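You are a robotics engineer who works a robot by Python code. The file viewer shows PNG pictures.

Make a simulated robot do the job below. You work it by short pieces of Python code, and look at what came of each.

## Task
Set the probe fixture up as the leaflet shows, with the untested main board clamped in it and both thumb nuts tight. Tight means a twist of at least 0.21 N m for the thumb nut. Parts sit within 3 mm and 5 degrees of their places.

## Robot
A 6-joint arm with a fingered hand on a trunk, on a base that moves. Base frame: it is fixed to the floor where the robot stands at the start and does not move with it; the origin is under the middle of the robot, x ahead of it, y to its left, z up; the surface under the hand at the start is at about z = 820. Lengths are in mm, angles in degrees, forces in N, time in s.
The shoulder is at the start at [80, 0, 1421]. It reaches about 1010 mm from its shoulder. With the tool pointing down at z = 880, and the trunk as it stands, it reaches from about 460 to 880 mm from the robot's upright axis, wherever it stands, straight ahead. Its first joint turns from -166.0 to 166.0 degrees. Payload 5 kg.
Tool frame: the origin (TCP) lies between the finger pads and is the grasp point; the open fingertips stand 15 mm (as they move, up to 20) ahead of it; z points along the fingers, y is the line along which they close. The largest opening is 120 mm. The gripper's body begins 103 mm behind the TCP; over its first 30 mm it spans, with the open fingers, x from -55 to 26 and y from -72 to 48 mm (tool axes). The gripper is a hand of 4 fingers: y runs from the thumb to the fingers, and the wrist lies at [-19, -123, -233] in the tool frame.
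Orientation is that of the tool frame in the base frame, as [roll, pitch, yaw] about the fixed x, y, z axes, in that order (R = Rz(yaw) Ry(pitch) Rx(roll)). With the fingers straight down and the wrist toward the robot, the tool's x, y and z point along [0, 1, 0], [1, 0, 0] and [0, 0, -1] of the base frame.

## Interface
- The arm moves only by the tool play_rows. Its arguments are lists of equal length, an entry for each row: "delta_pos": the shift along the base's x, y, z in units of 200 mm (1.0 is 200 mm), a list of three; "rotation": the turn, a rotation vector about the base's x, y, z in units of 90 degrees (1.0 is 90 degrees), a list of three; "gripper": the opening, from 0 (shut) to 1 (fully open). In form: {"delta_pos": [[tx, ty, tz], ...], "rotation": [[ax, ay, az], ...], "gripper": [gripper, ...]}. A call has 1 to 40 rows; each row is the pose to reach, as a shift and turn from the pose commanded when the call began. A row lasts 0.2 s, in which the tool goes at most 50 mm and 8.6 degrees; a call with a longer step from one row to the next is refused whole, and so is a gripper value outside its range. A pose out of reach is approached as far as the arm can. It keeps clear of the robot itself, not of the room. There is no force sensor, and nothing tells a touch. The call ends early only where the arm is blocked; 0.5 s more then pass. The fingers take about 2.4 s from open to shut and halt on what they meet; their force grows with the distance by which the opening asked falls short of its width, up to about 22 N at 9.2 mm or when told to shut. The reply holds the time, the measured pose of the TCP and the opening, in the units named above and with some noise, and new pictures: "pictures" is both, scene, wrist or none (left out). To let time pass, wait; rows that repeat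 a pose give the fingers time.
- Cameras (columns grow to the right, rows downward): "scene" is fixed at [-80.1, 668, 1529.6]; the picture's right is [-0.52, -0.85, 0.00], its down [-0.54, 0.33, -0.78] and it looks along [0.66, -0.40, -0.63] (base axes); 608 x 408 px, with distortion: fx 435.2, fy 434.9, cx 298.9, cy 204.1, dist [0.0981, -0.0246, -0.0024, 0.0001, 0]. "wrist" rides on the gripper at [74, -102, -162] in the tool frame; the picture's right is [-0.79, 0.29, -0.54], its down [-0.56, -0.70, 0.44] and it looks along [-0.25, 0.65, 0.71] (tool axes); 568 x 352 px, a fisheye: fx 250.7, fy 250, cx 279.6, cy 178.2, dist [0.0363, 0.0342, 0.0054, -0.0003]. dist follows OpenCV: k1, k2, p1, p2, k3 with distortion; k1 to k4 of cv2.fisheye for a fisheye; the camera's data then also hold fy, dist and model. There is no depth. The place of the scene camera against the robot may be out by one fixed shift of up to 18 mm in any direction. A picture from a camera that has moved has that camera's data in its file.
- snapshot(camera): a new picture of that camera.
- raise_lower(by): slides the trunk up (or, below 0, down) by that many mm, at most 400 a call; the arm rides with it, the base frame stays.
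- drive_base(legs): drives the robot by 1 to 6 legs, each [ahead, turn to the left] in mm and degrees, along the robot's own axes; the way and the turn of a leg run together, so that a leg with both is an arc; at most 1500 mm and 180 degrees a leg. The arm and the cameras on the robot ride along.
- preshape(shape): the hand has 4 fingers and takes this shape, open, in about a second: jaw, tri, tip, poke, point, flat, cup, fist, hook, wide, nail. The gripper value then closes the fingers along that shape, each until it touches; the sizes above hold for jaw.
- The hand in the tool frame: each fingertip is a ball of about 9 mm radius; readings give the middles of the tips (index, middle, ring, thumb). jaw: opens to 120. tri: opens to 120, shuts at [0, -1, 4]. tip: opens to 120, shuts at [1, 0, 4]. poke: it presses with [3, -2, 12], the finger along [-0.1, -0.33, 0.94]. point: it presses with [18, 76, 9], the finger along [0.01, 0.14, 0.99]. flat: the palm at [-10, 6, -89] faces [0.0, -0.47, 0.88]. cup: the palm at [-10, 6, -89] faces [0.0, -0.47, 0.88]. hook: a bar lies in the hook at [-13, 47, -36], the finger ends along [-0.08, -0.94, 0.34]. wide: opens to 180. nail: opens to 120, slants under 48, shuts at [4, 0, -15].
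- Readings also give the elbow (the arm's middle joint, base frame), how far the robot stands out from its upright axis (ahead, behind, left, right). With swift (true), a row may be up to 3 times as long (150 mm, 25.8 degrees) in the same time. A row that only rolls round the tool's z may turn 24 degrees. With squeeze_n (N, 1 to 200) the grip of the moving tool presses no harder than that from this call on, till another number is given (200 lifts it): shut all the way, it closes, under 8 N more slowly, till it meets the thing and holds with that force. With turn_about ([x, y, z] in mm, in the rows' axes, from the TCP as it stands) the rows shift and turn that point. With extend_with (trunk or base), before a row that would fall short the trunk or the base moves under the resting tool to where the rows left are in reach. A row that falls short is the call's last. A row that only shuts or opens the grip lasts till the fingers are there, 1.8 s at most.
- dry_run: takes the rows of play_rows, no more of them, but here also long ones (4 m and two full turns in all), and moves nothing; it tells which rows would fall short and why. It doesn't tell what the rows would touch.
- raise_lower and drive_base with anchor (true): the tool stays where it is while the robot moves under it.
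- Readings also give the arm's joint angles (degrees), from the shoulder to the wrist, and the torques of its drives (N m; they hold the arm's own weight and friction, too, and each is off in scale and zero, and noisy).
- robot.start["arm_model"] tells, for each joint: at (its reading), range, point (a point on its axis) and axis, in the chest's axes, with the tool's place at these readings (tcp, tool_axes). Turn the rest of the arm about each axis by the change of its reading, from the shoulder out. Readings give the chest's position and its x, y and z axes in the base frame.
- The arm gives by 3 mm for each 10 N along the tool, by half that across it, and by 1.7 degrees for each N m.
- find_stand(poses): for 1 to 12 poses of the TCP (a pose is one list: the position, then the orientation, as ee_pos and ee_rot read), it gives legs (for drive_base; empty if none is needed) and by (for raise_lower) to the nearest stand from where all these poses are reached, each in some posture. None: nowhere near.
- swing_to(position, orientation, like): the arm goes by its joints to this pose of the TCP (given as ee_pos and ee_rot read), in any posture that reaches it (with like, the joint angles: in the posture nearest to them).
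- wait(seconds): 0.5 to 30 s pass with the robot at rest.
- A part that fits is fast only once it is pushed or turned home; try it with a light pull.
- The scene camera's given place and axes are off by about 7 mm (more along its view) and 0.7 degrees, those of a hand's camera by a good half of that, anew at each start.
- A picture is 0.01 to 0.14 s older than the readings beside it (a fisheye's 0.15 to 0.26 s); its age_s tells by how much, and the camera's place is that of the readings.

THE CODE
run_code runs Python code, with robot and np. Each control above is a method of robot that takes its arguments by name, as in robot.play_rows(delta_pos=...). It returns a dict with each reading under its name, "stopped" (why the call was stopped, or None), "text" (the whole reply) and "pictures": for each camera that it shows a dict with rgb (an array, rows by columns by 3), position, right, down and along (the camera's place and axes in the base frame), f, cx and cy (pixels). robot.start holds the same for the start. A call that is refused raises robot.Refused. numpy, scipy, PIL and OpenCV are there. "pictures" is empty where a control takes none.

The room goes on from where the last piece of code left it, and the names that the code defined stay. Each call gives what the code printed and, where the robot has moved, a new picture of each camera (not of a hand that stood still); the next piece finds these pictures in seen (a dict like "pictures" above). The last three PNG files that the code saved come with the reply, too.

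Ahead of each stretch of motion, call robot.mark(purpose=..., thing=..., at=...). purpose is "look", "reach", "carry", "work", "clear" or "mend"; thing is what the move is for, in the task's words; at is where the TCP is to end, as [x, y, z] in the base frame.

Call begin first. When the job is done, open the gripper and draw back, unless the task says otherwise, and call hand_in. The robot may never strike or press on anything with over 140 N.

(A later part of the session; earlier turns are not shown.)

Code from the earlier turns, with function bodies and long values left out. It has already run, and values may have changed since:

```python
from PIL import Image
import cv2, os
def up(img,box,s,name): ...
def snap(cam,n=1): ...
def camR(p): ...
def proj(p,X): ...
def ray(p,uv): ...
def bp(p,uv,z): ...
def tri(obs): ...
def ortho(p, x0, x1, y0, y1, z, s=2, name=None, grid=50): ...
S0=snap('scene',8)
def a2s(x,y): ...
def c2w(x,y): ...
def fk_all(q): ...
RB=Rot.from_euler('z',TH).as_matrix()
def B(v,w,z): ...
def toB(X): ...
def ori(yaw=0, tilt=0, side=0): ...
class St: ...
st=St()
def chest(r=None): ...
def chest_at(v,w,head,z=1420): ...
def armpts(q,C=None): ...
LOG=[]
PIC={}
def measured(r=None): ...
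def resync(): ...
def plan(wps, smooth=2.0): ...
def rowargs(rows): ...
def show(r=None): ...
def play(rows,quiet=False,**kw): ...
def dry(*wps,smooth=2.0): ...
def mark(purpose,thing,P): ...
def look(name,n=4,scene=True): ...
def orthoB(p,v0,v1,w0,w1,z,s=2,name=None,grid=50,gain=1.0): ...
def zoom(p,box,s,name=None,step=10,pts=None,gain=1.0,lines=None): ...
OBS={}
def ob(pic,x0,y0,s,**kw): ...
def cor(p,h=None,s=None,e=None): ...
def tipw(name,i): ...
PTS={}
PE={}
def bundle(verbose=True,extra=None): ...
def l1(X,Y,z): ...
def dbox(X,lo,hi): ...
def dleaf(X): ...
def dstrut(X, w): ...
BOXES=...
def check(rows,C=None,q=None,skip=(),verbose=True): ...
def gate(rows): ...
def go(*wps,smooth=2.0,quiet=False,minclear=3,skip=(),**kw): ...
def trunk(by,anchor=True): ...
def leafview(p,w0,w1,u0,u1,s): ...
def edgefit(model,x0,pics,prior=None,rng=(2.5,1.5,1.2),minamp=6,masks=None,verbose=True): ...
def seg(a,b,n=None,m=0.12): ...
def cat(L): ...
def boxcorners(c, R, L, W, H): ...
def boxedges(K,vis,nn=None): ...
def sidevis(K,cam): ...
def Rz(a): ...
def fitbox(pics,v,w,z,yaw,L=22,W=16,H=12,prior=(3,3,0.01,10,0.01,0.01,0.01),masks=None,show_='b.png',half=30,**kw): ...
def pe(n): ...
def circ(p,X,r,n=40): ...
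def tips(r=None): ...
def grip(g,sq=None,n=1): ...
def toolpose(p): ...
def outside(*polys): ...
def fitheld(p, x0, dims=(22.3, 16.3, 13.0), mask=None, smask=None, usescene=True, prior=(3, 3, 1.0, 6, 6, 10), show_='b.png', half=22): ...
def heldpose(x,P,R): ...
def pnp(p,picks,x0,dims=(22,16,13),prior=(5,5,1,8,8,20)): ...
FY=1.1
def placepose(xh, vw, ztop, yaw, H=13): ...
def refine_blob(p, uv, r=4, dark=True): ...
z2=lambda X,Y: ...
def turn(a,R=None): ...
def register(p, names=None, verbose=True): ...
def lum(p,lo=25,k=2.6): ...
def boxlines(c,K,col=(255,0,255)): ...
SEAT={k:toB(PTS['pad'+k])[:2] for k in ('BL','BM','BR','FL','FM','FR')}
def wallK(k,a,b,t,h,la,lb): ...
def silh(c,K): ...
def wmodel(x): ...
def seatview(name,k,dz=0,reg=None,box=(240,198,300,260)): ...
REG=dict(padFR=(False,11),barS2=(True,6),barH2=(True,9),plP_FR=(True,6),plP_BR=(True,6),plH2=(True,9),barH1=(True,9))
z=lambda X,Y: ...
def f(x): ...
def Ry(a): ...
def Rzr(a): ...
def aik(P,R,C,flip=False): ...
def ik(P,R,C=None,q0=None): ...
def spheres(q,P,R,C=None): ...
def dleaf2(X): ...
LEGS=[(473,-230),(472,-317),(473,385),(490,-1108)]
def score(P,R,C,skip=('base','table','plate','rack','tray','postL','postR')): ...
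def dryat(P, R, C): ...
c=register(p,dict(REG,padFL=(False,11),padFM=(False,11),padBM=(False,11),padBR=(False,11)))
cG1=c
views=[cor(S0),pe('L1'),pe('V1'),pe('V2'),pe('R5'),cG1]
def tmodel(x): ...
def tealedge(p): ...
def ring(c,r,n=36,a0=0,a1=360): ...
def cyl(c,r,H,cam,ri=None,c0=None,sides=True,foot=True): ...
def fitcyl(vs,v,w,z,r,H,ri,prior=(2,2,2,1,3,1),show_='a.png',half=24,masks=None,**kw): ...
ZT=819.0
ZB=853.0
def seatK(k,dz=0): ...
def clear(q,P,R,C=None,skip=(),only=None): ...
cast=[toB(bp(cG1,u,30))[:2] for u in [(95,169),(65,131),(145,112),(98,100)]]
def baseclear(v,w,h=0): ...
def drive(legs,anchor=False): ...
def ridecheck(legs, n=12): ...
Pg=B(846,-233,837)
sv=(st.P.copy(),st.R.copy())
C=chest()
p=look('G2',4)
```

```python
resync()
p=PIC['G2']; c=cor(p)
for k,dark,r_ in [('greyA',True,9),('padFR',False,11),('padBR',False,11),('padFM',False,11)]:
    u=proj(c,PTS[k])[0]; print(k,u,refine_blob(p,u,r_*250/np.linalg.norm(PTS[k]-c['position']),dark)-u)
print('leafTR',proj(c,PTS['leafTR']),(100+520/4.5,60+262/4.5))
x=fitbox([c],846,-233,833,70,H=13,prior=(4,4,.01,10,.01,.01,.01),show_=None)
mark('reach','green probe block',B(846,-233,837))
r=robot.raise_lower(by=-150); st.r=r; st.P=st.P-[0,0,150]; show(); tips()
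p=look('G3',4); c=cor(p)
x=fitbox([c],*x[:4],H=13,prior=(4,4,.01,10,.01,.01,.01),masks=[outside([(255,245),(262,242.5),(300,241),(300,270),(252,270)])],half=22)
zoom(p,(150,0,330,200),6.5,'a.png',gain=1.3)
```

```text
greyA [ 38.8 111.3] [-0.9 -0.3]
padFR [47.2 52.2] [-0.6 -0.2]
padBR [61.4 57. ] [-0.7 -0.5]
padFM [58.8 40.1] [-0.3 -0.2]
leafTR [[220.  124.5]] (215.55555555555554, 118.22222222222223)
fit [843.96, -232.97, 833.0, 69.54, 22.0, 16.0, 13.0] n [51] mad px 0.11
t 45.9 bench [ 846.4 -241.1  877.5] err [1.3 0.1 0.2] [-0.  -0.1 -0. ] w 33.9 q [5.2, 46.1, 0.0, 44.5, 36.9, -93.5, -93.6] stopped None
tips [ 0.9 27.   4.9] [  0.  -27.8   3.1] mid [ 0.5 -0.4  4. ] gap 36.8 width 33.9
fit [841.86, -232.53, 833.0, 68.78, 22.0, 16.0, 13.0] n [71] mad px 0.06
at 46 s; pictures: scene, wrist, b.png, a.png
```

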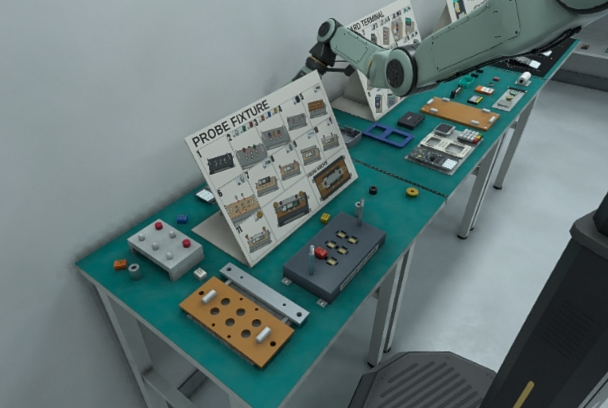

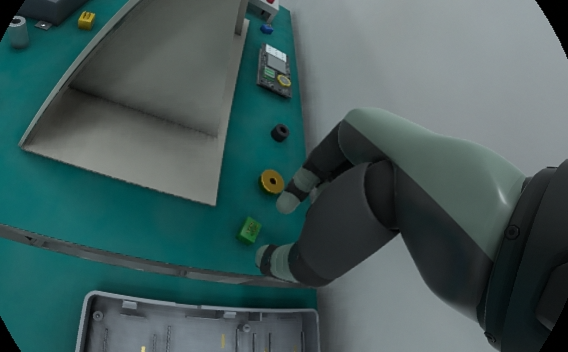

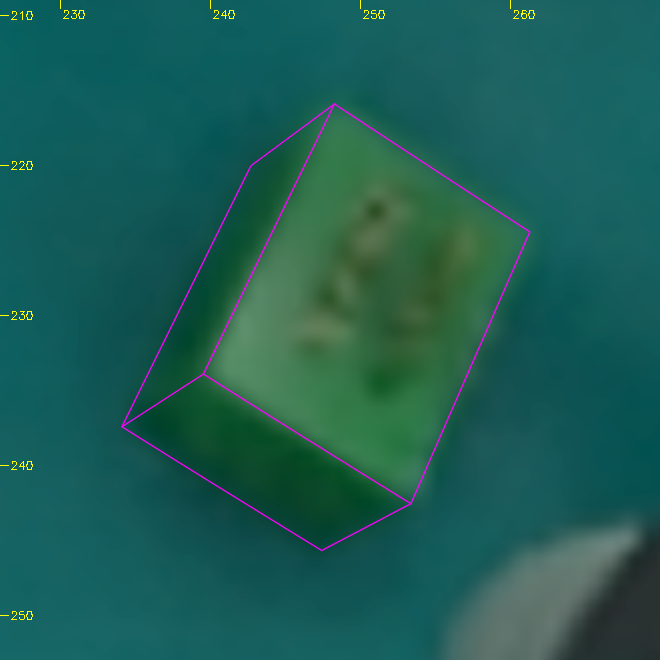

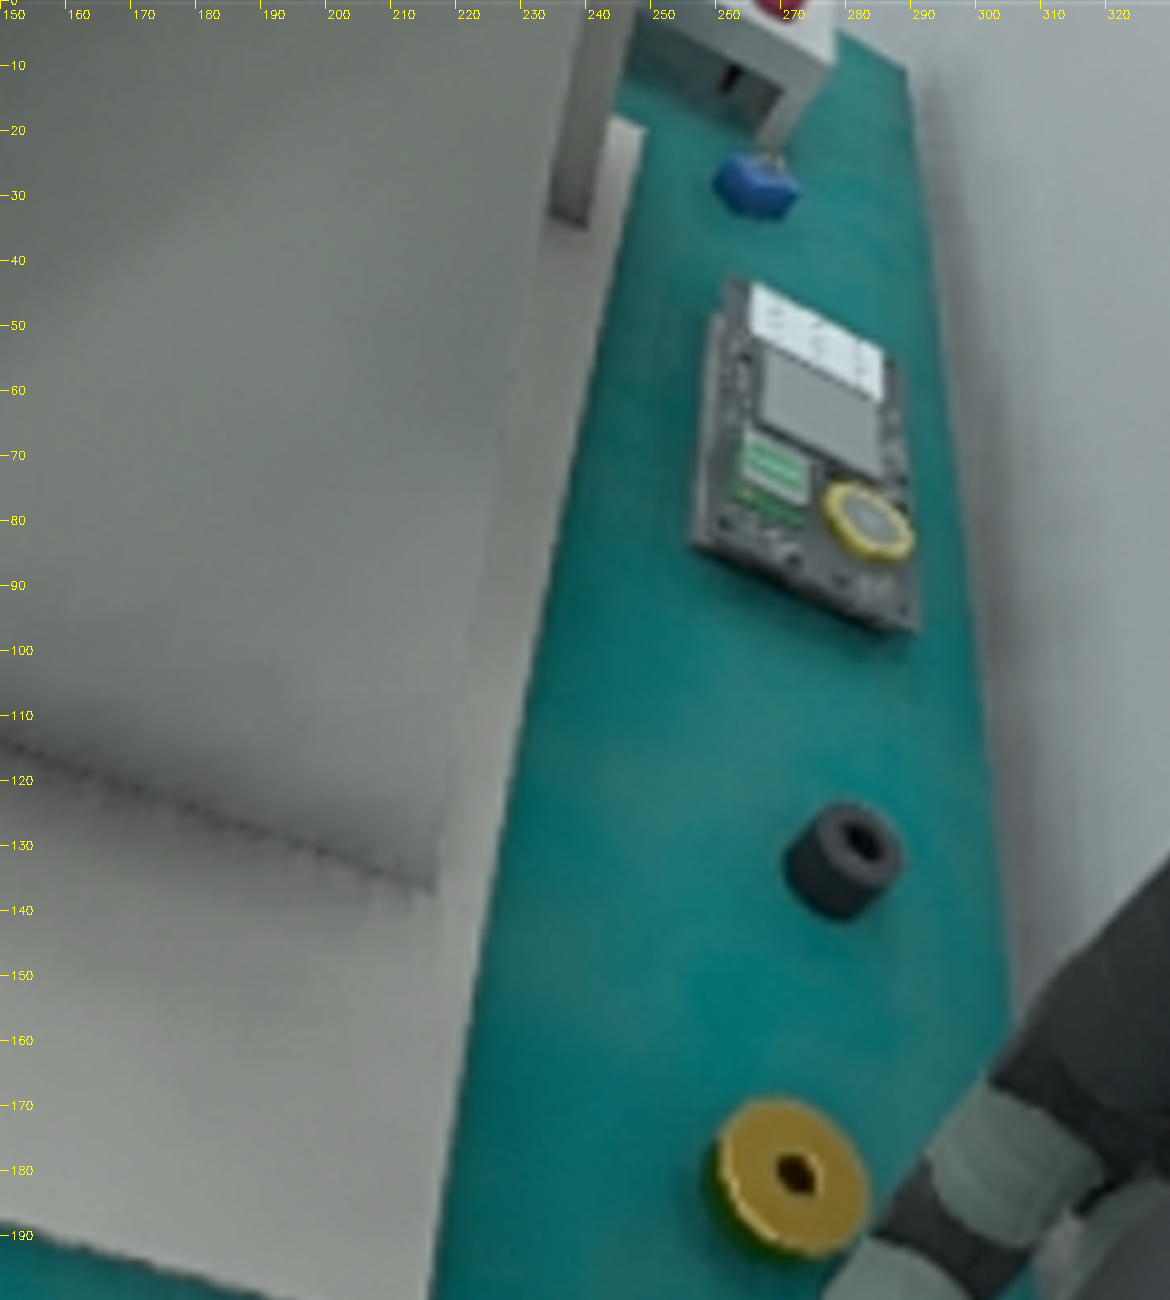

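```python
def autoobs(name,spec,c=None,tol=2.0):
    p=PIC[name]; c=c or cor(p); got=[]
    for k,(dark,r_mm) in spec.items():
        u=proj(c,PTS[k])[0]; rp=r_mm*250/np.linalg.norm(PTS[k]-c['position'])
        if not(rp<u[0]<568-rp and rp<u[1]<352-rp): continue
        v=refine_blob(p,u,rp,dark)
        if np.linalg.norm(v-u)<tol: OBS[k][name]=v; got.append(k)
    print(name,got)
ALL=dict(REG,padFL=(False,11),padFM=(False,11),padBM=(False,11),padBR=(False,11),greyA=(True,9),plP_BL=(True,6),plP_FL=(True,6),barS1=(True,6))
autoobs('G1',ALL,cG1,1.0)
autoobs('G2',dict(greyA=(True,9),padFR=(False,11),padBR=(False,11),padFM=(False,11),padBM=(False,11)))
ob('G2',100,60,4.5,nutB=(563,728),blkB=(618,535),footBR=(378,814),bdFR=(543,349),bdBR=(672,392),bat=(648,324))
ob('G3',150,0,6.5,nutB=(797,1174),blkB=(861,838),bdFR=(705,541),bdBR=(920,634),bat=(873,519),footBL=(647,129))
ob('L1',170-.44,150-.44,8,nutB=(960,316),blkB=(760,333),bdFR=(620,522),bdBR=(535,345),bat=(477,417))
OBS['footBR']['G3']=np.array([215.8,205.3])
bundle(False)
for k in ('nutB','blkB','bdFR','bdBR','bat','footBR','footBL','padBR','padBL','greyA'): print(k,toB(PTS[k]))
print(PE)
for n in ('G2','G3'): x=fitbox([cor(PIC[n])],*x[:4],H=13,prior=(4,4,.01,10,.01,.01,.01),show_=None)
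P,R=measured(); print('in tool',R.T@(B(*x[:3])-P))
```

```text
G1 ['padFR', 'barS2', 'barH2', 'plP_FR', 'plP_BR', 'plH2', 'barH1', 'padFL', 'padFM', 'padBM', 'padBR', 'greyA', 'plP_BL', 'plP_FL', 'barS1']
G2 ['greyA', 'padFR', 'padBR', 'padFM', 'padBM']
h [0.87, 2.85, -3.68, -0.13, 0.21, -0.06] sd [0.65, 0.67, 0.75, 0.08, 0.08, 0.07] 
s [20.37, 1.72, 8.19, 0.56, -0.1, 0.08]
{'G1': 0.13, 'G2': 0.26, 'G3': 0.18, 'L1': 0.23, 'R1': 0.09, 'R5': 0.17, 'S': 0.18, 'V1': 0.2, 'V2': 0.19, 'W0': 0.15, 'FT': 0.5, 'FW': 2.26}
nutB [ 866.5 -170.3  834.5]
blkB [879.9 -85.7 835.8]
bdFR [838.9  -8.7 833.6]
bdBR [898.   -6.8 835.3]
bat [881.6  23.5 839.4]
footBR [ 808.4 -212.   823.1]
footBL [807.1 208.6 825. ]
padBR [505.8  30.2 853.5]
padBL [504.2 110.4 853.3]
greyA [535.2 -89.8 849.3]
{'L1': array([ 0.4, -0.3,  0.3, -0.1,  0. , -0. ]), 'W0': array([-0.2, -0.4, -0.1, -0.1,  0. , -0. ]), 'V1': array([-0.1,  0.5, -0.9,  0.1,  0. ,  0. ]), 'V2': array([ 0.2, -0.4,  0.4,  0.1, -0.1,  0. ]), 'R1': array([-0.3,  0.6,  0.2,  0.1,  0. ,  0.1]), 'R5': array([-0.2,  0. ,  0.3,  0. ,  0. ,  0. ]), 'G1': array([-0.3,  0.1, -0.5, -0.1,  0.1, -0. ]), 'G2': array([ 0.2, -0. ,  0. ,  0. , -0.1, -0.1]), 'G3': array([ 0.3, -0. ,  0.2,  0. , -0.1, -0. ])}
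fit [843.18, -232.39, 833.0, 64.45, 22.0, 16.0, 13.0] n [64] mad px 0.15
fit [842.57, -232.17, 833.0, 68.88, 22.0, 16.0, 13.0] n [72] mad px 0.06
in tool [ 6.6  7.2 44.5]
at 46 s; pictures: none, as the robot has not moved
```

```python
def pickat(v,w,z,yaw,off=(0.8,-0.5),bias=None,R=None,above=12):
    R=ori(yaw) if R is None else R; bias=(measured()[0]-st.P)*0.7 if bias is None else bias
    G=B(v,w,z)-R@np.array([off[0],off[1],0])-bias
    go(dict(P=G+[0,0,above],R=R,v=20),dict(P=G,v=8),smooth=1.5,skip=('table','plate','rack','base')); tips()
pickat(842.6,-232.2,837.0,68.9)
p=look('G4',3,scene=False)
grip(0.0,10); tips(); zg=measured()[0][2]
p2=look('G5',3,scene=False)
mark('carry','green probe block',B(506,30,871))
go(dict(P=st.P+[0,0,8],v=4),dict(P=st.P+B(0,-3,35),v=15),smooth=1.5); tips()
p3=look('G6',4,scene=False)
Image.fromarray(np.hstack([zoom(q,(250,200,298,255),10,gain=1.4) for q in (p,p2,p3)])).save('a.png')
```

```text
rows 5 ik err 0 joint margin 22.2 max dq 2.0 q end [  4.6  45.4   0.   38.7  37.  -87.4 -96.3] 
  near: {'wall': (25.5, 34, 0)}
t 47.1 bench [ 843.7 -230.8  837.5] err [1.1 1.3 0.6] [0.1 0.2 0.4] w 33.9 q [4.6, 46.1, 0.0, 37.6, 36.9, -87.4, -96.8] stopped None
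tips [ 0.9 27.   4.9] [  0.  -27.8   3.1] mid [ 0.5 -0.4  4. ] gap 36.8 width 33.9
t 48.6 bench [ 843.5 -230.8  837.4] err [0.9 1.2 0.5] [-0.1  0.1  0.4] w 18.3 q [4.6, 46.0, 0.0, 37.8, 36.9, -87.4, -96.8] stopped None
tips [ 2.  14.5  4.9] [  0.3 -21.2   2.7] mid [ 1.1 -3.3  3.8] gap 17.8 width 18.3
rows 6 ik err 0 joint margin 21.8 max dq 2.5 q end [  4.8  44.2   0.   47.   37.  -93.2 -92.3] 
  near: {'wall': (27.6, 34, 0), 'table': (28.0, 21, 0)}
t 50.1 bench [ 844.2 -234.9  871.8] err [ 1.6  0.2 -0.1] [0.  0.1 0.4] w 17.2 q [4.9, 44.6, 0.0, 46.4, 36.9, -93.3, -92.7] stopped None
tips [ 2.  14.5  4.9] [  0.3 -21.2   2.7] mid [ 1.1 -3.3  3.8] gap 17.8 width 17.2
at 50 s; pictures: scene, wrist, a.png
```

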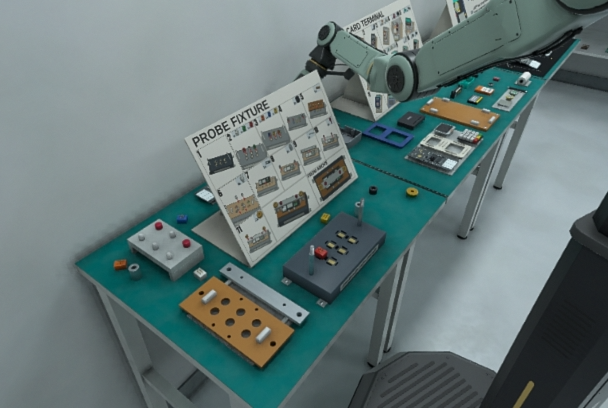

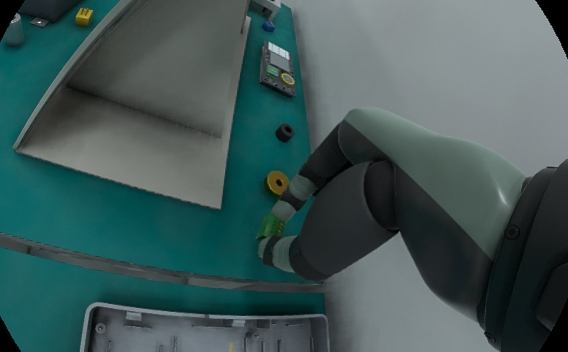

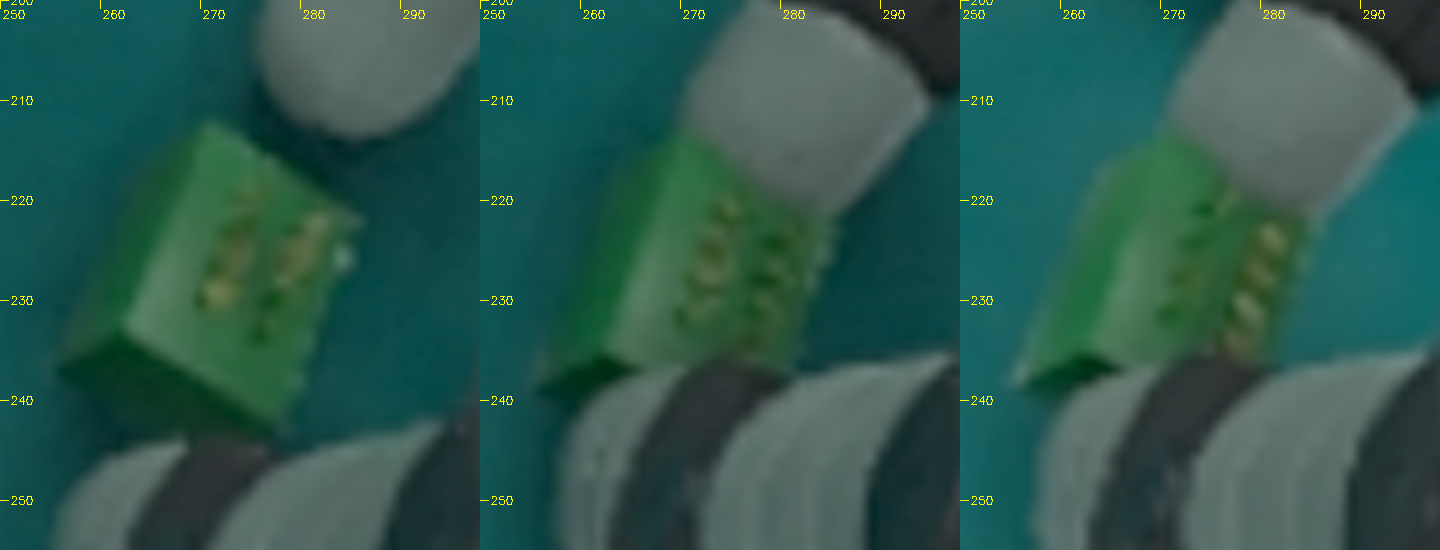

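```python
TH_g=outside([(257,241),(266,236.5),(275,234),(300,233),(300,270),(254,270)])
z=lambda X,Y:(250+(X-960)/10,200+Y/10)
xh=fitheld(PIC['G6'],[1.5,-1.5,4.4,0,0,2],dims=(22,16,13.3),mask=TH_g,usescene=False,prior=(2,2,.3,3,3,4))
xb_=fitbox([pe('L1'),pe('V1'),cor(S0),pe('G2'),pe('G3')],846.5,199.5,833,40,H=13,prior=(3,3,.3,10,.01,.01,.01),half=12,show_='a.png')
xo_=fitbox([pe('L1'),pe('V1'),cor(S0)],832,374,833,52,H=13,prior=(3,3,.3,10,.01,.01,.01),half=14,show_=None)
xw_=fitbox([pe('L1'),pe('V1'),cor(S0),pe('R5'),pe('V2')],682,289.5,833,1,H=13,prior=(3,3,.3,10,.01,.01,.01),half=14,show_=None)
POS=dict(white=(B(682,289.5,837),-90),white2=(B(682,289.5,837),90),blue=(B(846,200,837),xb_[3]-90),orange=(B(832,374,837),xo_[3]-90),yellow=(B(583,-17,837),14),FM90=(B(476,70,872),90),FMm90=(B(476,70,872),-90),FL90=(B(476,110,872),90),FRm90=(B(476,30,872),-90))
for stand in [(140,95,15),(120,95,15),(110,100,0),(100,100,30)]:
    print(stand,baseclear(*stand).min())
    for n,(P,yaw) in POS.items():
        out=[]
        for zc in (1550,1500,1450,1400):
            e,cl,k,i,q=score(P,ori(yaw),chest_at(*stand,zc)); out.append('%d: e%.0f %s %.0f q2 %.0f q4 %.0f q6 %.0f'%(zc,e,k,cl,q[1],q[3],q[5]))
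        print('  ',n,' | '.join(out))
```

```text
fit [0.95, -3.29, 4.42, -0.26, 2.2, 2.95] n [56] mad px 0.05
fit [847.09, 200.36, 834.87, 38.71, 22.0, 16.0, 13.0] n [59, 54, 83, 84, 87] mad px 0.16
fit [832.69, 375.01, 834.58, 50.29, 22.0, 16.0, 13.0] n [71, 73, 80] mad px 0.18
fit [682.23, 289.38, 833.83, -1.89, 22.0, 16.0, 13.0] n [65, 48, 82, 87, 90] mad px 0.17
(140, 95, 15) 30.0
   white 1550: e0 leaf 26 q2 27 q4 46 q6 -95 | 1500: e0 leaf 26 q2 24 q4 60 q6 -104 | 1450: e0 leaf 26 q2 23 q4 70 q6 -112 | 1400: e4 leaf 26 q2 23 q4 79 q6 -119
   white2 1550: e0 leaf -20 q2 18 q4 61 q6 -77 | 1500: e0 leaf -20 q2 16 q4 72 q6 -85 | 1450: e0 leaf -20 q2 15 q4 82 q6 -92 | 1400: e0 leaf -20 q2 16 q4 89 q6 -98
   blue 1550: e0 leaf 18 q2 35 q4 32 q6 -59 | 1500: e0 leaf 18 q2 29 q4 51 q6 -70 | 1450: e0 leaf 18 q2 28 q4 63 q6 -78 | 1400: e0 leaf 18 q2 27 q4 72 q6 -85
   orange 1550: e18 wall 42 q2 46 q4 13 q6 -55 | 1500: e0 wall 42 q2 40 q4 32 q6 -65 | 1450: e0 wall 42 q2 35 q4 49 q6 -75 | 1400: e0 wall 42 q2 34 q4 60 q6 -83
   yellow 1550: e0 leaf 6 q2 -9 q4 93 q6 -62 | 1500: e0 leaf 6 q2 -10 q4 103 q6 -70 | 1450: e0 leaf 6 q2 -10 q4 111 q6 -77 | 1400: e0 leaf 6 q2 -9 q4 118 q6 -84
   FM90 1550: e0 leaf 127 q2 -8 q4 98 q6 -108 | 1500: e0 leaf 127 q2 -8 q4 107 q6 -115 | 1450: e7 leaf 127 q2 -7 q4 114 q6 -122 | 1400: e14 leaf 127 q2 -5 q4 121 q6 -129
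   FMm90 1550: e0 leaf 136 q2 -18 q4 107 q6 -100 | 1500: e0 leaf 136 q2 -18 q4 115 q6 -106 | 1450: e0 leaf 136 q2 -18 q4 123 q6 -113 | 1400: e5 leaf 136 q2 -16 q4 131 q6 -120
   FL90 1550: e0 leaf 127 q2 -10 q4 100 q6 -105 | 1500: e0 leaf 127 q2 -10 q4 109 q6 -112 | 1450: e3 leaf 127 q2 -10 q4 117 q6 -118 | 1400: e10 leaf 127 q2 -8 q4 124 q6 -125
   FRm90 1550: e0 leaf 136 q2 -19 q4 108 q6 -94 | 1500: e0 leaf 136 q2 -20 q4 116 q6 -101 | 1450: e0 leaf 136 q2 -19 q4 124 q6 -107 | 1400: e0 leaf 136 q2 -17 q4 132 q6 -115
(120, 95, 15) 31.0
   white 1550: e0 leaf 26 q2 32 q4 38 q6 -92 | 1500: e0 leaf 26 q2 27 q4 55 q6 -102 | 1450: e0 leaf 26 q2 26 q4 66 q6 -110 | 1400: e2 leaf 26 q2 26 q4 74 q6 -117
   white2 1550: e0 leaf -20 q2 21 q4 55 q6 -76 | 1500: e0 leaf -20 q2 19 q4 68 q6 -84 | 1450: e0 leaf -20 q2 18 q4 77 q6 -91 | 1400: e0 leaf -20 q2 19 q4 85 q6 -98
   blue 1550: e3 leaf 18 q2 45 q4 13 q6 -52 | 1500: e0 leaf 18 q2 34 q4 43 q6 -67 | 1450: e0 leaf 18 q2 31 q4 57 q6 -75 | 1400: e0 leaf 18 q2 30 q4 66 q6 -83
   orange 1550: e32 wall 42 q2 46 q4 13 q6 -55 | 1500: e2 wall 42 q2 49 q4 13 q6 -57 | 1450: e0 wall 42 q2 39 q4 42 q6 -72 | 1400: e0 wall 42 q2 37 q4 54 q6 -80
   yellow 1550: e0 leaf 6 q2 -7 q4 91 q6 -61 | 1500: e0 leaf 6 q2 -8 q4 100 q6 -69 | 1450: e0 leaf 6 q2 -7 q4 109 q6 -76 | 1400: e0 leaf 6 q2 -6 q4 116 q6 -84
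   FM90 1550: e0 leaf 127 q2 -5 q4 96 q6 -108 | 1500: e0 leaf 127 q2 -5 q4 104 q6 -115 | 1450: e6 leaf 127 q2 -5 q4 112 q6 -121 | 1400: e13 leaf 127 q2 -3 q4 119 q6 -128
   FMm90 1550: e0 leaf 136 q2 -15 q4 105 q6 -99 | 1500: e0 leaf 136 q2 -15 q4 113 q6 -106 | 1450: e0 leaf 136 q2 -15 q4 121 q6 -113 | 1400: e5 leaf 136 q2 -13 q4 128 q6 -120
   FL90 1550: e0 leaf 127 q2 -8 q4 98 q6 -104 | 1500: e0 leaf 127 q2 -8 q4 107 q6 -111 | 1450: e3 leaf 127 q2 -7 q4 114 q6 -118 | 1400: e9 leaf 127 q2 -5 q4 121 q6 -124
   FRm90 1550: e0 leaf 136 q2 -16 q4 106 q6 -94 | 1500: e0 leaf 136 q2 -17 q4 114 q6 -101 | 1450: e0 leaf 136 q2 -16 q4 122 q6 -108 | 1400: e0 leaf 136 q2 -14 q4 129 q6 -115
(110, 100, 0) 26.0
   white 1550: e0 leaf 26 q2 36 q4 29 q6 -88 | 1500: e0 leaf 26 q2 30 q4 49 q6 -101 | 1450: e0 leaf 26 q2 28 q4 62 q6 -109 | 1400: e1 leaf 26 q2 28 q4 71 q6 -116
   white2 1550: e0 leaf -20 q2 23 q4 53 q6 -74 | 1500: e0 leaf -20 q2 21 q4 65 q6 -82 | 1450: e0 leaf -20 q2 20 q4 75 q6 -89 | 1400: e0 leaf -20 q2 20 q4 83 q6 -96
   blue 1550: e12 leaf 18 q2 45 q4 13 q6 -53 | 1500: e0 leaf 18 q2 37 q4 37 q6 -65 | 1450: e0 leaf 18 q2 33 q4 53 q6 -75 | 1400: e0 leaf 18 q2 32 q4 63 q6 -82
   orange 1550: e43 wall 42 q2 47 q4 13 q6 -56 | 1500: e14 wall 42 q2 50 q4 13 q6 -58 | 1450: e0 wall 42 q2 44 q4 33 q6 -69 | 1400: e0 wall 42 q2 40 q4 48 q6 -78
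   yellow 1550: e0 leaf 6 q2 -7 q4 91 q6 -60 | 1500: e0 leaf 6 q2 -8 q4 101 q6 -67 | 1450: e0 leaf 6 q2 -8 q4 109 q6 -75 | 1400: e0 leaf 6 q2 -7 q4 116 q6 -82
   FM90 1550: e0 leaf 127 q2 -5 q4 96 q6 -106 | 1500: e0 leaf 127 q2 -5 q4 104 q6 -113 | 1450: e5 leaf 127 q2 -5 q4 112 q6 -120 | 1400: e11 leaf 127 q2 -3 q4 119 q6 -126
   FMm90 1550: e0 leaf 136 q2 -13 q4 103 q6 -101 | 1500: e0 leaf 136 q2 -14 q4 112 q6 -108 | 1450: e0 leaf 136 q2 -13 q4 120 q6 -115 | 1400: e7 leaf 136 q2 -11 q4 127 q6 -122
   FL90 1550: e0 leaf 127 q2 -7 q4 98 q6 -102 | 1500: e0 leaf 127 q2 -8 q4 106 q6 -109 | 1450: e1 leaf 127 q2 -7 q4 114 q6 -116 | 1400: e7 leaf 127 q2 -5 q4 121 q6 -122
   FRm90 1550: e0 leaf 136 q2 -15 q4 104 q6 -96 | 1500: e0 leaf 136 q2 -15 q4 113 q6 -103 | 1450: e0 leaf 136 q2 -15 q4 121 q6 -110 | 1400: e2 leaf 136 q2 -13 q4 128 q6 -117
(100, 100, 30) 27.0
   white 1550: e0 leaf 26 q2 35 q4 31 q6 -87 | 1500: e0 leaf 26 q2 30 q4 51 q6 -99 | 1450: e0 leaf 26 q2 28 q4 62 q6 -107 | 1400: e0 leaf 26 q2 27 q4 71 q6 -114
   white2 1550: e0 leaf -20 q2 27 q4 47 q6 -75 | 1500: e0 leaf -20 q2 24 q4 61 q6 -84 | 1450: e0 leaf -20 q2 22 q4 71 q6 -91 | 1400: e0 leaf -20 q2 23 q4 79 q6 -98
   blue 1550: e19 leaf 18 q2 46 q4 13 q6 -51 | 1500: e0 leaf 18 q2 40 q4 32 q6 -61 | 1450: e0 leaf 18 q2 35 q4 49 q6 -71 | 1400: e0 leaf 18 q2 34 q4 60 q6 -79
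   orange 1550: e42 wall 42 q2 47 q4 13 q6 -53 | 1500: e12 wall 42 q2 50 q4 13 q6 -55 | 1450: e0 wall 42 q2 43 q4 35 q6 -67 | 1400: e0 wall 42 q2 40 q4 49 q6 -76
   yellow 1550: e0 leaf 6 q2 -1 q4 86 q6 -62 | 1500: e0 leaf 6 q2 -2 q4 95 q6 -69 | 1450: e0 leaf 6 q2 -2 q4 104 q6 -76 | 1400: e0 leaf 6 q2 -1 q4 111 q6 -84
   FM90 1550: e0 leaf 127 q2 0 q4 90 q6 -108 | 1500: e0 leaf 127 q2 -0 q4 99 q6 -115 | 1450: e7 leaf 127 q2 1 q4 106 q6 -122 | 1400: e13 leaf 127 q2 2 q4 113 q6 -128
   FMm90 1550: e0 leaf 136 q2 -12 q4 102 q6 -96 | 1500: e0 leaf 136 q2 -12 q4 111 q6 -103 | 1450: e0 leaf 136 q2 -12 q4 119 q6 -110 | 1400: e1 leaf 136 q2 -10 q4 125 q6 -116
   FL90 1550: e0 leaf 127 q2 -3 q4 93 q6 -105 | 1500: e0 leaf 127 q2 -3 q4 102 q6 -112 | 1450: e4 leaf 127 q2 -2 q4 109 q6 -119 | 1400: e10 leaf 127 q2 -0 q4 116 q6 -125
   FRm90 1550: e0 leaf 136 q2 -13 q4 103 q6 -91 | 1500: e0 leaf 136 q2 -13 q4 111 q6 -98 | 1450: e0 leaf 136 q2 -12 q4 119 q6 -105 | 1400: e0 leaf 136 q2 -10 q4 126 q6 -112
at 50 s; pictures: b.png
```

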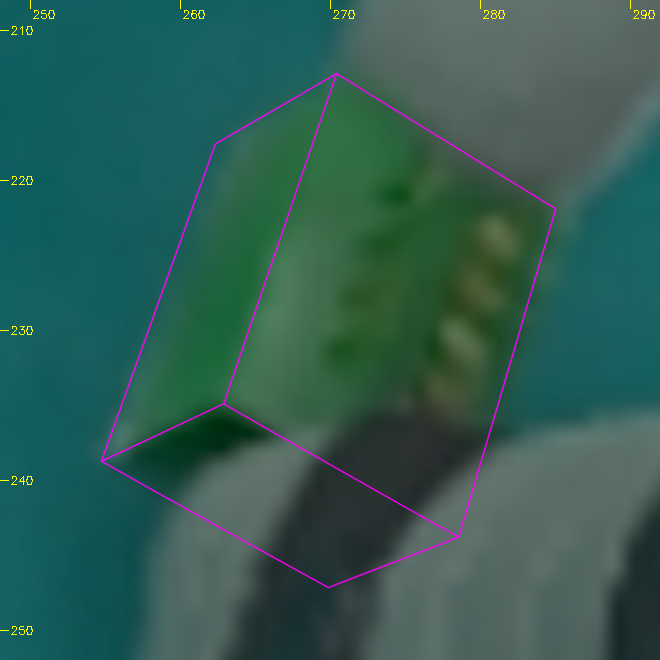

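```python
def ride(by):
    r=robot.raise_lower(by=by); st.r=r; st.P=st.P+[0,0,by]; show(); print('chest z',r['chest position'][2])
ride(150)
go(dict(P=B(790,-315,1020)),dict(P=B(700,-335,1005),R=ori(50)),dict(P=B(620,-320,985),R=ori(5)),minclear=12)
assert ridecheck([[-150,36]])>15
drive([[-150,36]]); tips()
```

```text
t 52.6 bench [ 844.1 -234.6 1021.4] err [ 1.4  0.4 -0.5] [0.1 0.2 0.4] w 17.2 q [4.8, 44.7, 0.0, 46.5, 36.9, -93.5, -92.6] stopped None
chest z 1549.4
rows 13 ik err 0 joint margin 13.4 max dq 10.2 q end [ 24.4   1.5   0.  107.6  27.4 -83.7 -46.2] 
  near: {'wall': (33.8, 34, 0)}
t 55.7 bench [ 620.6 -320.5  986.5] err [ 0.6 -0.5  1.5] [-0.1  0.1 -0. ] w 17.2 q [24.3, 1.7, 0.0, 107.5, 27.3, -83.9, -46.1] stopped None
ride: base [   2.7  -49.5 1549.4] tcp [538.8  12.1 985.1] base clear 48.0 {}
t 58.1 bench [541.3  10.7 984.9] err [0. 0. 0.] [0. 0. 0.] w 16.0 q [24.3, 1.7, 0.0, 107.5, 27.5, -83.9, -46.3] stopped None
base [  2.5 -48.3] 15.8 chest [   3.6  -49.7 1548.8]
tips [ 1.6 16.5  5.4] [  1. -20.   3.] mid [ 1.3 -1.8  4.2] gap 18.6 width 16.0
at 58 s; pictures: scene, wrist
```

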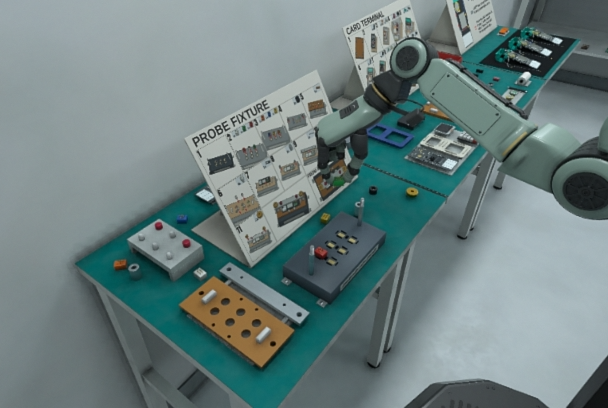

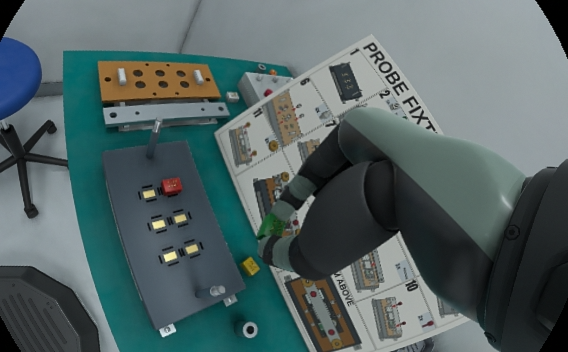

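```python
SEAT={k:toB(PTS['pad'+k])[:2] for k in ('BL','BM','BR','FL','FM','FR')}
BOXES['postR']=([488,-26,820],[496,-18,932]); BOXES['postL']=([484.5,158,820],[492.5,166,932])
P,R=placepose(xh,SEAT['BR'],ZB+9,FY,H=14); print(toB(P))
go(dict(P=P+B(0,6,55),R=R,v=30),dict(P=P,v=18),skip=('base',),minclear=2); tips()
p=look('G7',5); c=register(p,dict(REG,padFL=(False,11),padFM=(False,11),padFR=(False,11)))
xh=fitheld(p,xh,dims=(22,16,13.3),mask=TH_g,usescene=False,prior=(1.5,1.5,.3,2,2,3))
def heldreport(p,c,xh,k,H=14):
    # block pose against the seat, using the registered picture
    P,R=toolpose(p); c0=cor(p); Rc=camR(c).T@camR(c0); cb,Rb=heldpose(xh,P,R); cb=c['position']+Rc@(cb-c0['position']); Rb=Rc@Rb
    bot=toB(cb-Rb[:,2]*(H-2)); hd=np.degrees(np.arctan2(*toB(Rb[:,0])[[1,0]])); d=SEAT[k]-bot[:2]; dy=(FY-hd+90)%180-90
    print('bottom',bot,'shift needed',d,'turn',round(dy,1),'gap',round(bot[2]-2-ZB,1)); return d,dy,bot[2]-2-ZB
d,dy,gap=heldreport(p,c,xh,'BR')
box=(245,203,295,253); Image.fromarray(np.hstack([zoom(lum(p,5,2.5),box,14),zoom(p,box,14,gain=1.5,lines=boxlines(c,seatK('BR',gap)))])).save('a.png')
```

```text
[508.9  28.6 880.4]
rows 11 ik err 0 joint margin 32.7 max dq 11.1 q end [  7.8 -10.1   0.  101.9  -7.  -55.4  11.7] 
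  near: {'postR': (6.0, 28, 10)}
t 60.8 bench [508.2  27.1 881.7] err [-0.7 -1.5  1.3] [ 0.1 -0.   0. ] w 15.8 q [8.3, -10.1, 0.0, 101.9, -6.5, -55.3, 11.0] stopped None
tips [ 1.9 15.4  5.7] [  1. -20.   3.] mid [ 1.4 -2.3  4.3] gap 17.5 width 15.8
reg [1.07, 1.01, -0.84, -0.08, -0.03, 0.01] {'barS2': [0.2, -0.1], 'barH2': [-0.0, -0.0], 'plP_FR': [0.0, 0.1], 'plP_BR': [-0.1, 0.1], 'barH1': [0.0, 0.1], 'padFL': [0.1, -0.1], 'padFM': [-0.1, -0.0]}
fit [1.39, -2.43, 4.42, -0.46, 3.42, 2.43] n [58] mad px 0.09
bottom [507.3  29.6 864.6] shift needed [-1.6  0.6] turn 0.5 gap 9.6
at 61 s; pictures: scene, wrist, b.png, a.png
```

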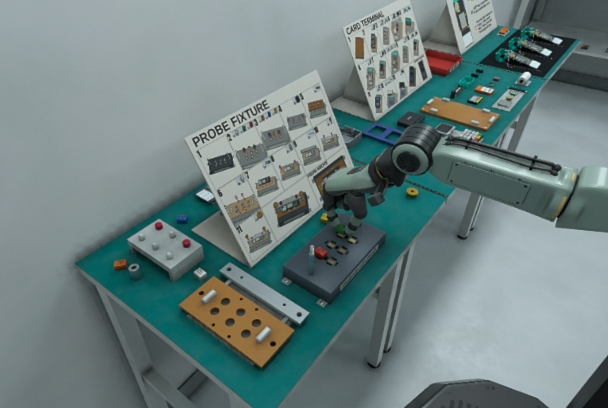

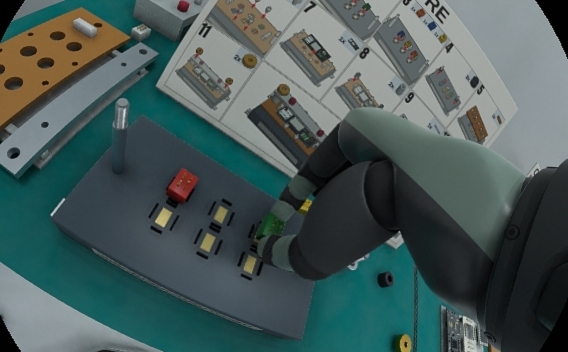

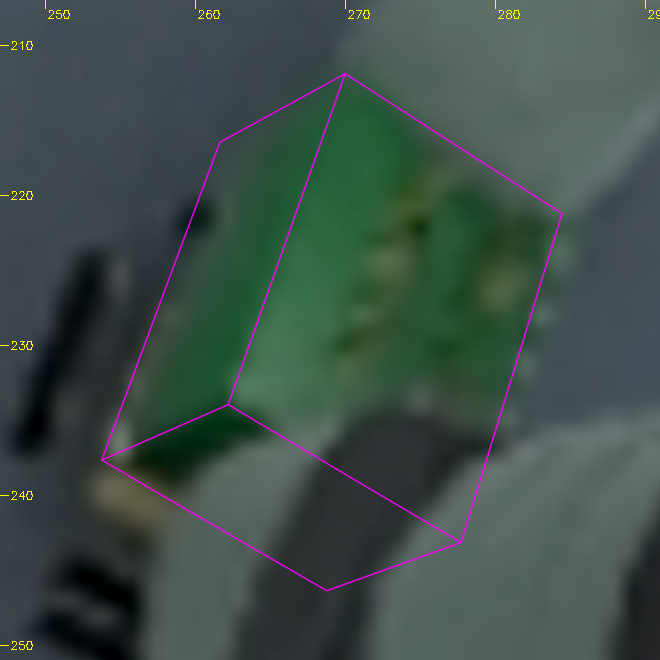

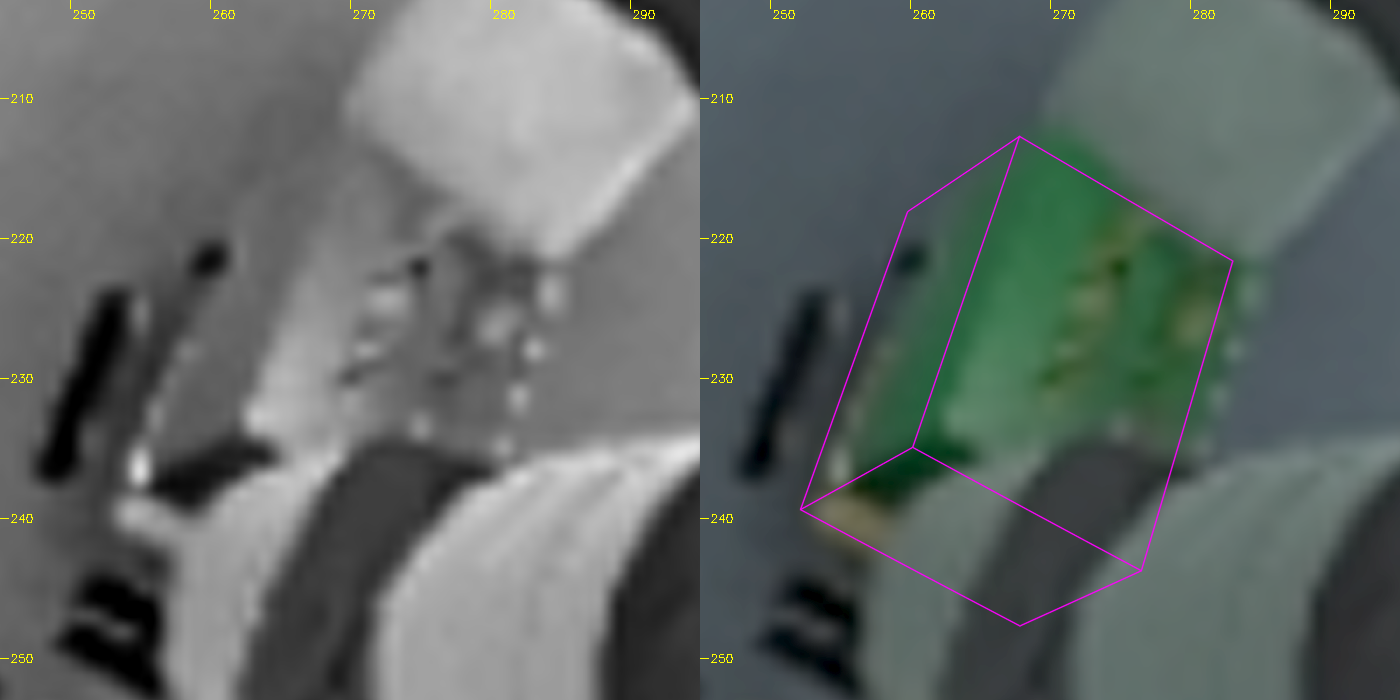

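```python
def lower(d,dy,gap,press=1.8):
    P0=st.P.copy()
    go(dict(P=P0+B(d[0],d[1],-(gap-5.5)),R=turn(dy),v=3),dict(P=P0+B(d[0],d[1],-gap-press),v=2.5),smooth=1.2,skip=('base','postR','postL'),quiet=True); show(); tips()
def seatcheck(name,k,reg=None,half=25):
    p=look(name,4); c=register(p,reg or dict(REG,padFL=(False,11),padFM=(False,11)),verbose=False)
    u=proj(c,seatK(k)).mean(0).round(); box=(u[0]-half,u[1]-half,u[0]+half,u[1]+half); s_=700//(2*half)
    Image.fromarray(np.hstack([zoom(lum(p,5,2.2),box,s_),zoom(p,box,s_,gain=1.5,lines=boxlines(c,seatK(k)))])).save('a.png'); return p,c
lower((-1.6,1.2),0.5,9.6); print('seated z would be',ZB+zg-ZT)
p,c=seatcheck('G8','BR')
```

```text
t 62.1 bench [506.7  28.1 871.6] err [-0.7 -1.7  2.6] [ 0.1 -0.1 -0.1] w 15.7 q [8.3, -10.2, 0.0, 100.3, -6.3, -53.5, 10.6] stopped None
tips [ 1.9 15.4  5.7] [  1. -20.   3.] mid [ 1.4 -2.3  4.3] gap 17.5 width 15.7
seated z would be 871.4000000000001
at 62 s; pictures: scene, wrist, a.png
```

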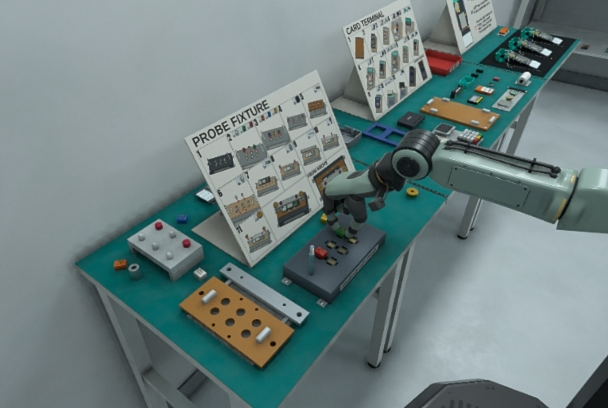

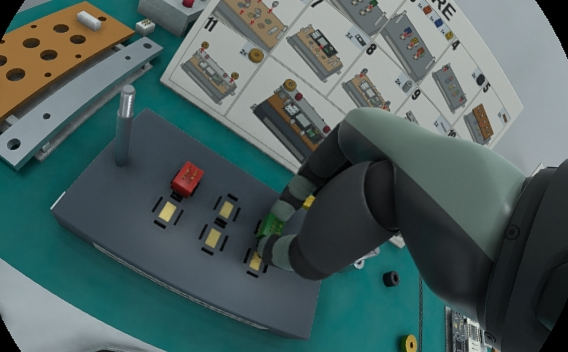

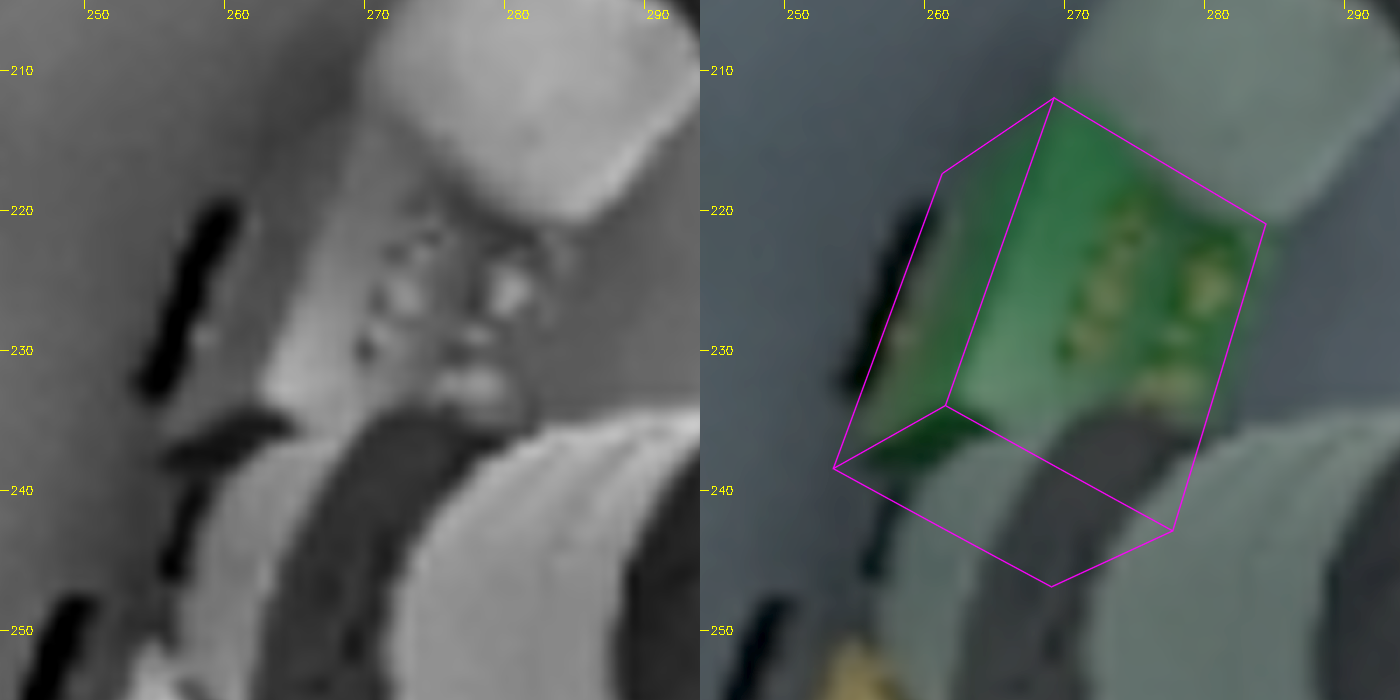

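```python
def release(g,up=1.5,rise=30,dv=0,dw=0):
    P1=st.P+[0,0,up]
    play([(P1,st.R.copy(),st.g),(P1,st.R.copy(),g)],quiet=True)
    return P1
mark('clear','green probe block',st.P+[0,0,90])
P1=release(0.26)
go(dict(P=P1+B(0,3,25),v=12),dict(P=P1+B(12,15,95)),skip=('base',),minclear=1,smooth=1.5)
p,c=seatcheck('G9','BR',half=20)
mark('reach','white probe block',B(682,289,837))
go(dict(P=B(560,130,985),R=ori(-30)),dict(P=B(630,270,960),R=ori(-80),g=0.23))
drive([[0,41],[176,0],[0,-27]],anchor=True)
p=look('Wh0',4)
```

```text
rows 6 ik err 0 joint margin 33.0 max dq 5.1 q end [  5.9  -7.7   0.  114.   -7.  -69.9  11.3] 
  near: {'postR': (4.8, 28, 0)}
t 65.4 bench [517.6  42.1 966.5] err [-1.7 -2.7  1. ] [ 0.1 -0.1 -0.1] w 32.6 q [6.0, -7.9, 0.0, 114.4, -6.9, -70.0, 11.1] stopped None
rows 13 ik err 0 joint margin 14.5 max dq 14.8 q end [-23.5  50.6   0.   23.9 -31.8 -94.  122.4] 
  near: {}
t 68.5 bench [629.8 267.8 962.1] err [-0.2 -2.2  2.1] [-0.2 -0.2 -0.2] w 26.6 q [-23.5, 50.1, 0.0, 25.1, -31.9, -94.7, 122.3] stopped None
t 82.6 bench [627.2 270.8 961.1] err [-2.8  0.8  1.1] [-0.   0.1  0.1] w 26.6 q [-1.4, 15.5, 0.0, 85.3, -37.2, -111.3, 100.3] stopped None
base [100.1  97. ] 29.5 chest [  99.6   96.4 1549.2]
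at 83 s; pictures: scene, wrist, a.png
```

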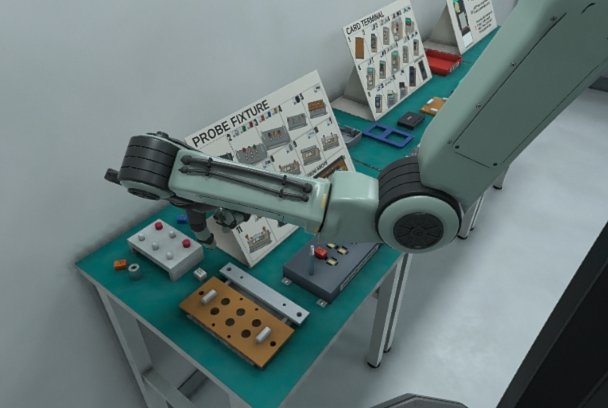

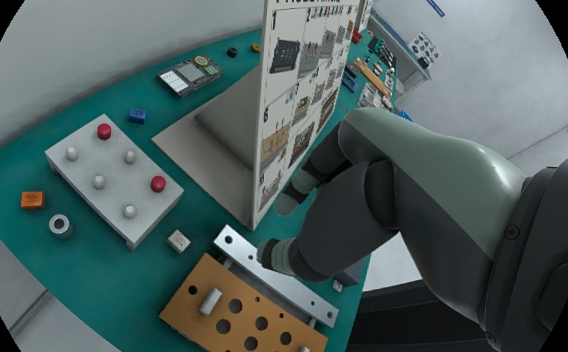

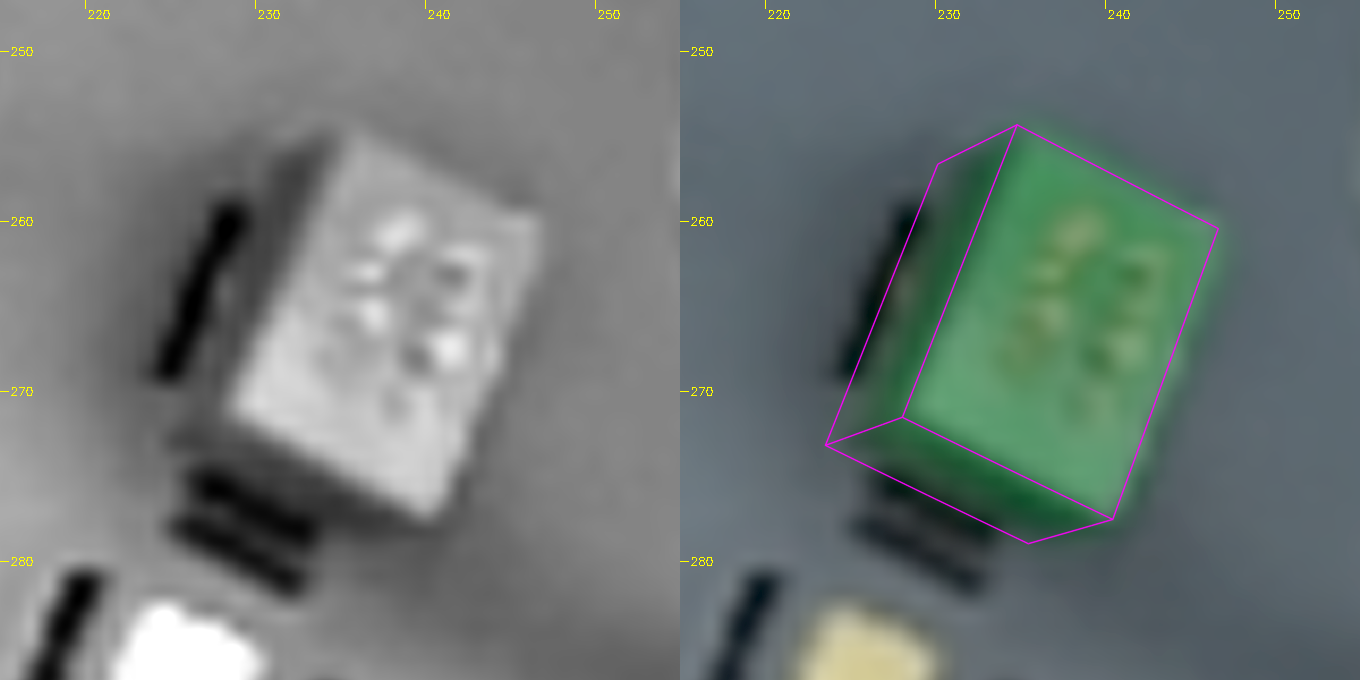

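```python
x=fitbox([cor(PIC['Wh0'])],682.2,289.4,833,-1,H=13,prior=(3,3,.01,10,.01,.01,.01),show_=None)
go(dict(P=B(678,292,900),R=ori(-91)),dict(P=B(680,293,872),v=18),skip=('plate','rack')); tips()
p=look('Wh1',4,scene=False)
THO=outside([(255,245),(262,241.5),(300,240),(300,270),(252,270)])
x=fitbox([cor(p)],*x[:4],H=13,prior=(3,3,.01,10,.01,.01,.01),masks=[THO],half=22)
zoom(p,(130,0,300,150),8,'a.png',gain=1.3)
```

```text
fit [680.96, 290.83, 833.0, -1.58, 22.0, 16.0, 13.0] n [78] mad px 0.15
rows 6 ik err 0 joint margin 4.3 max dq 13.5 q end [  0.   31.7   0.   44.6 -31.4 -96.2 122.7] 
  near: {'leaf': (27.3, 24, 3)}
t 84.2 bench [679.4 292.9 870.7] err [-0.6 -0.1 -1.3] [-0.1 -0.1  0.1] w 26.6 q [0.1, 31.6, 0.0, 44.7, -31.5, -96.3, 122.7] stopped None
tips [ 1.6 23.   4.7] [  0.1 -24.1   3.9] mid [ 0.9 -0.6  4.3] gap 29.1 width 26.6
fit [681.74, 288.21, 833.0, -2.21, 22.0, 16.0, 13.0] n [67] mad px 0.12
at 84 s; pictures: scene, wrist, b.png, a.png
```

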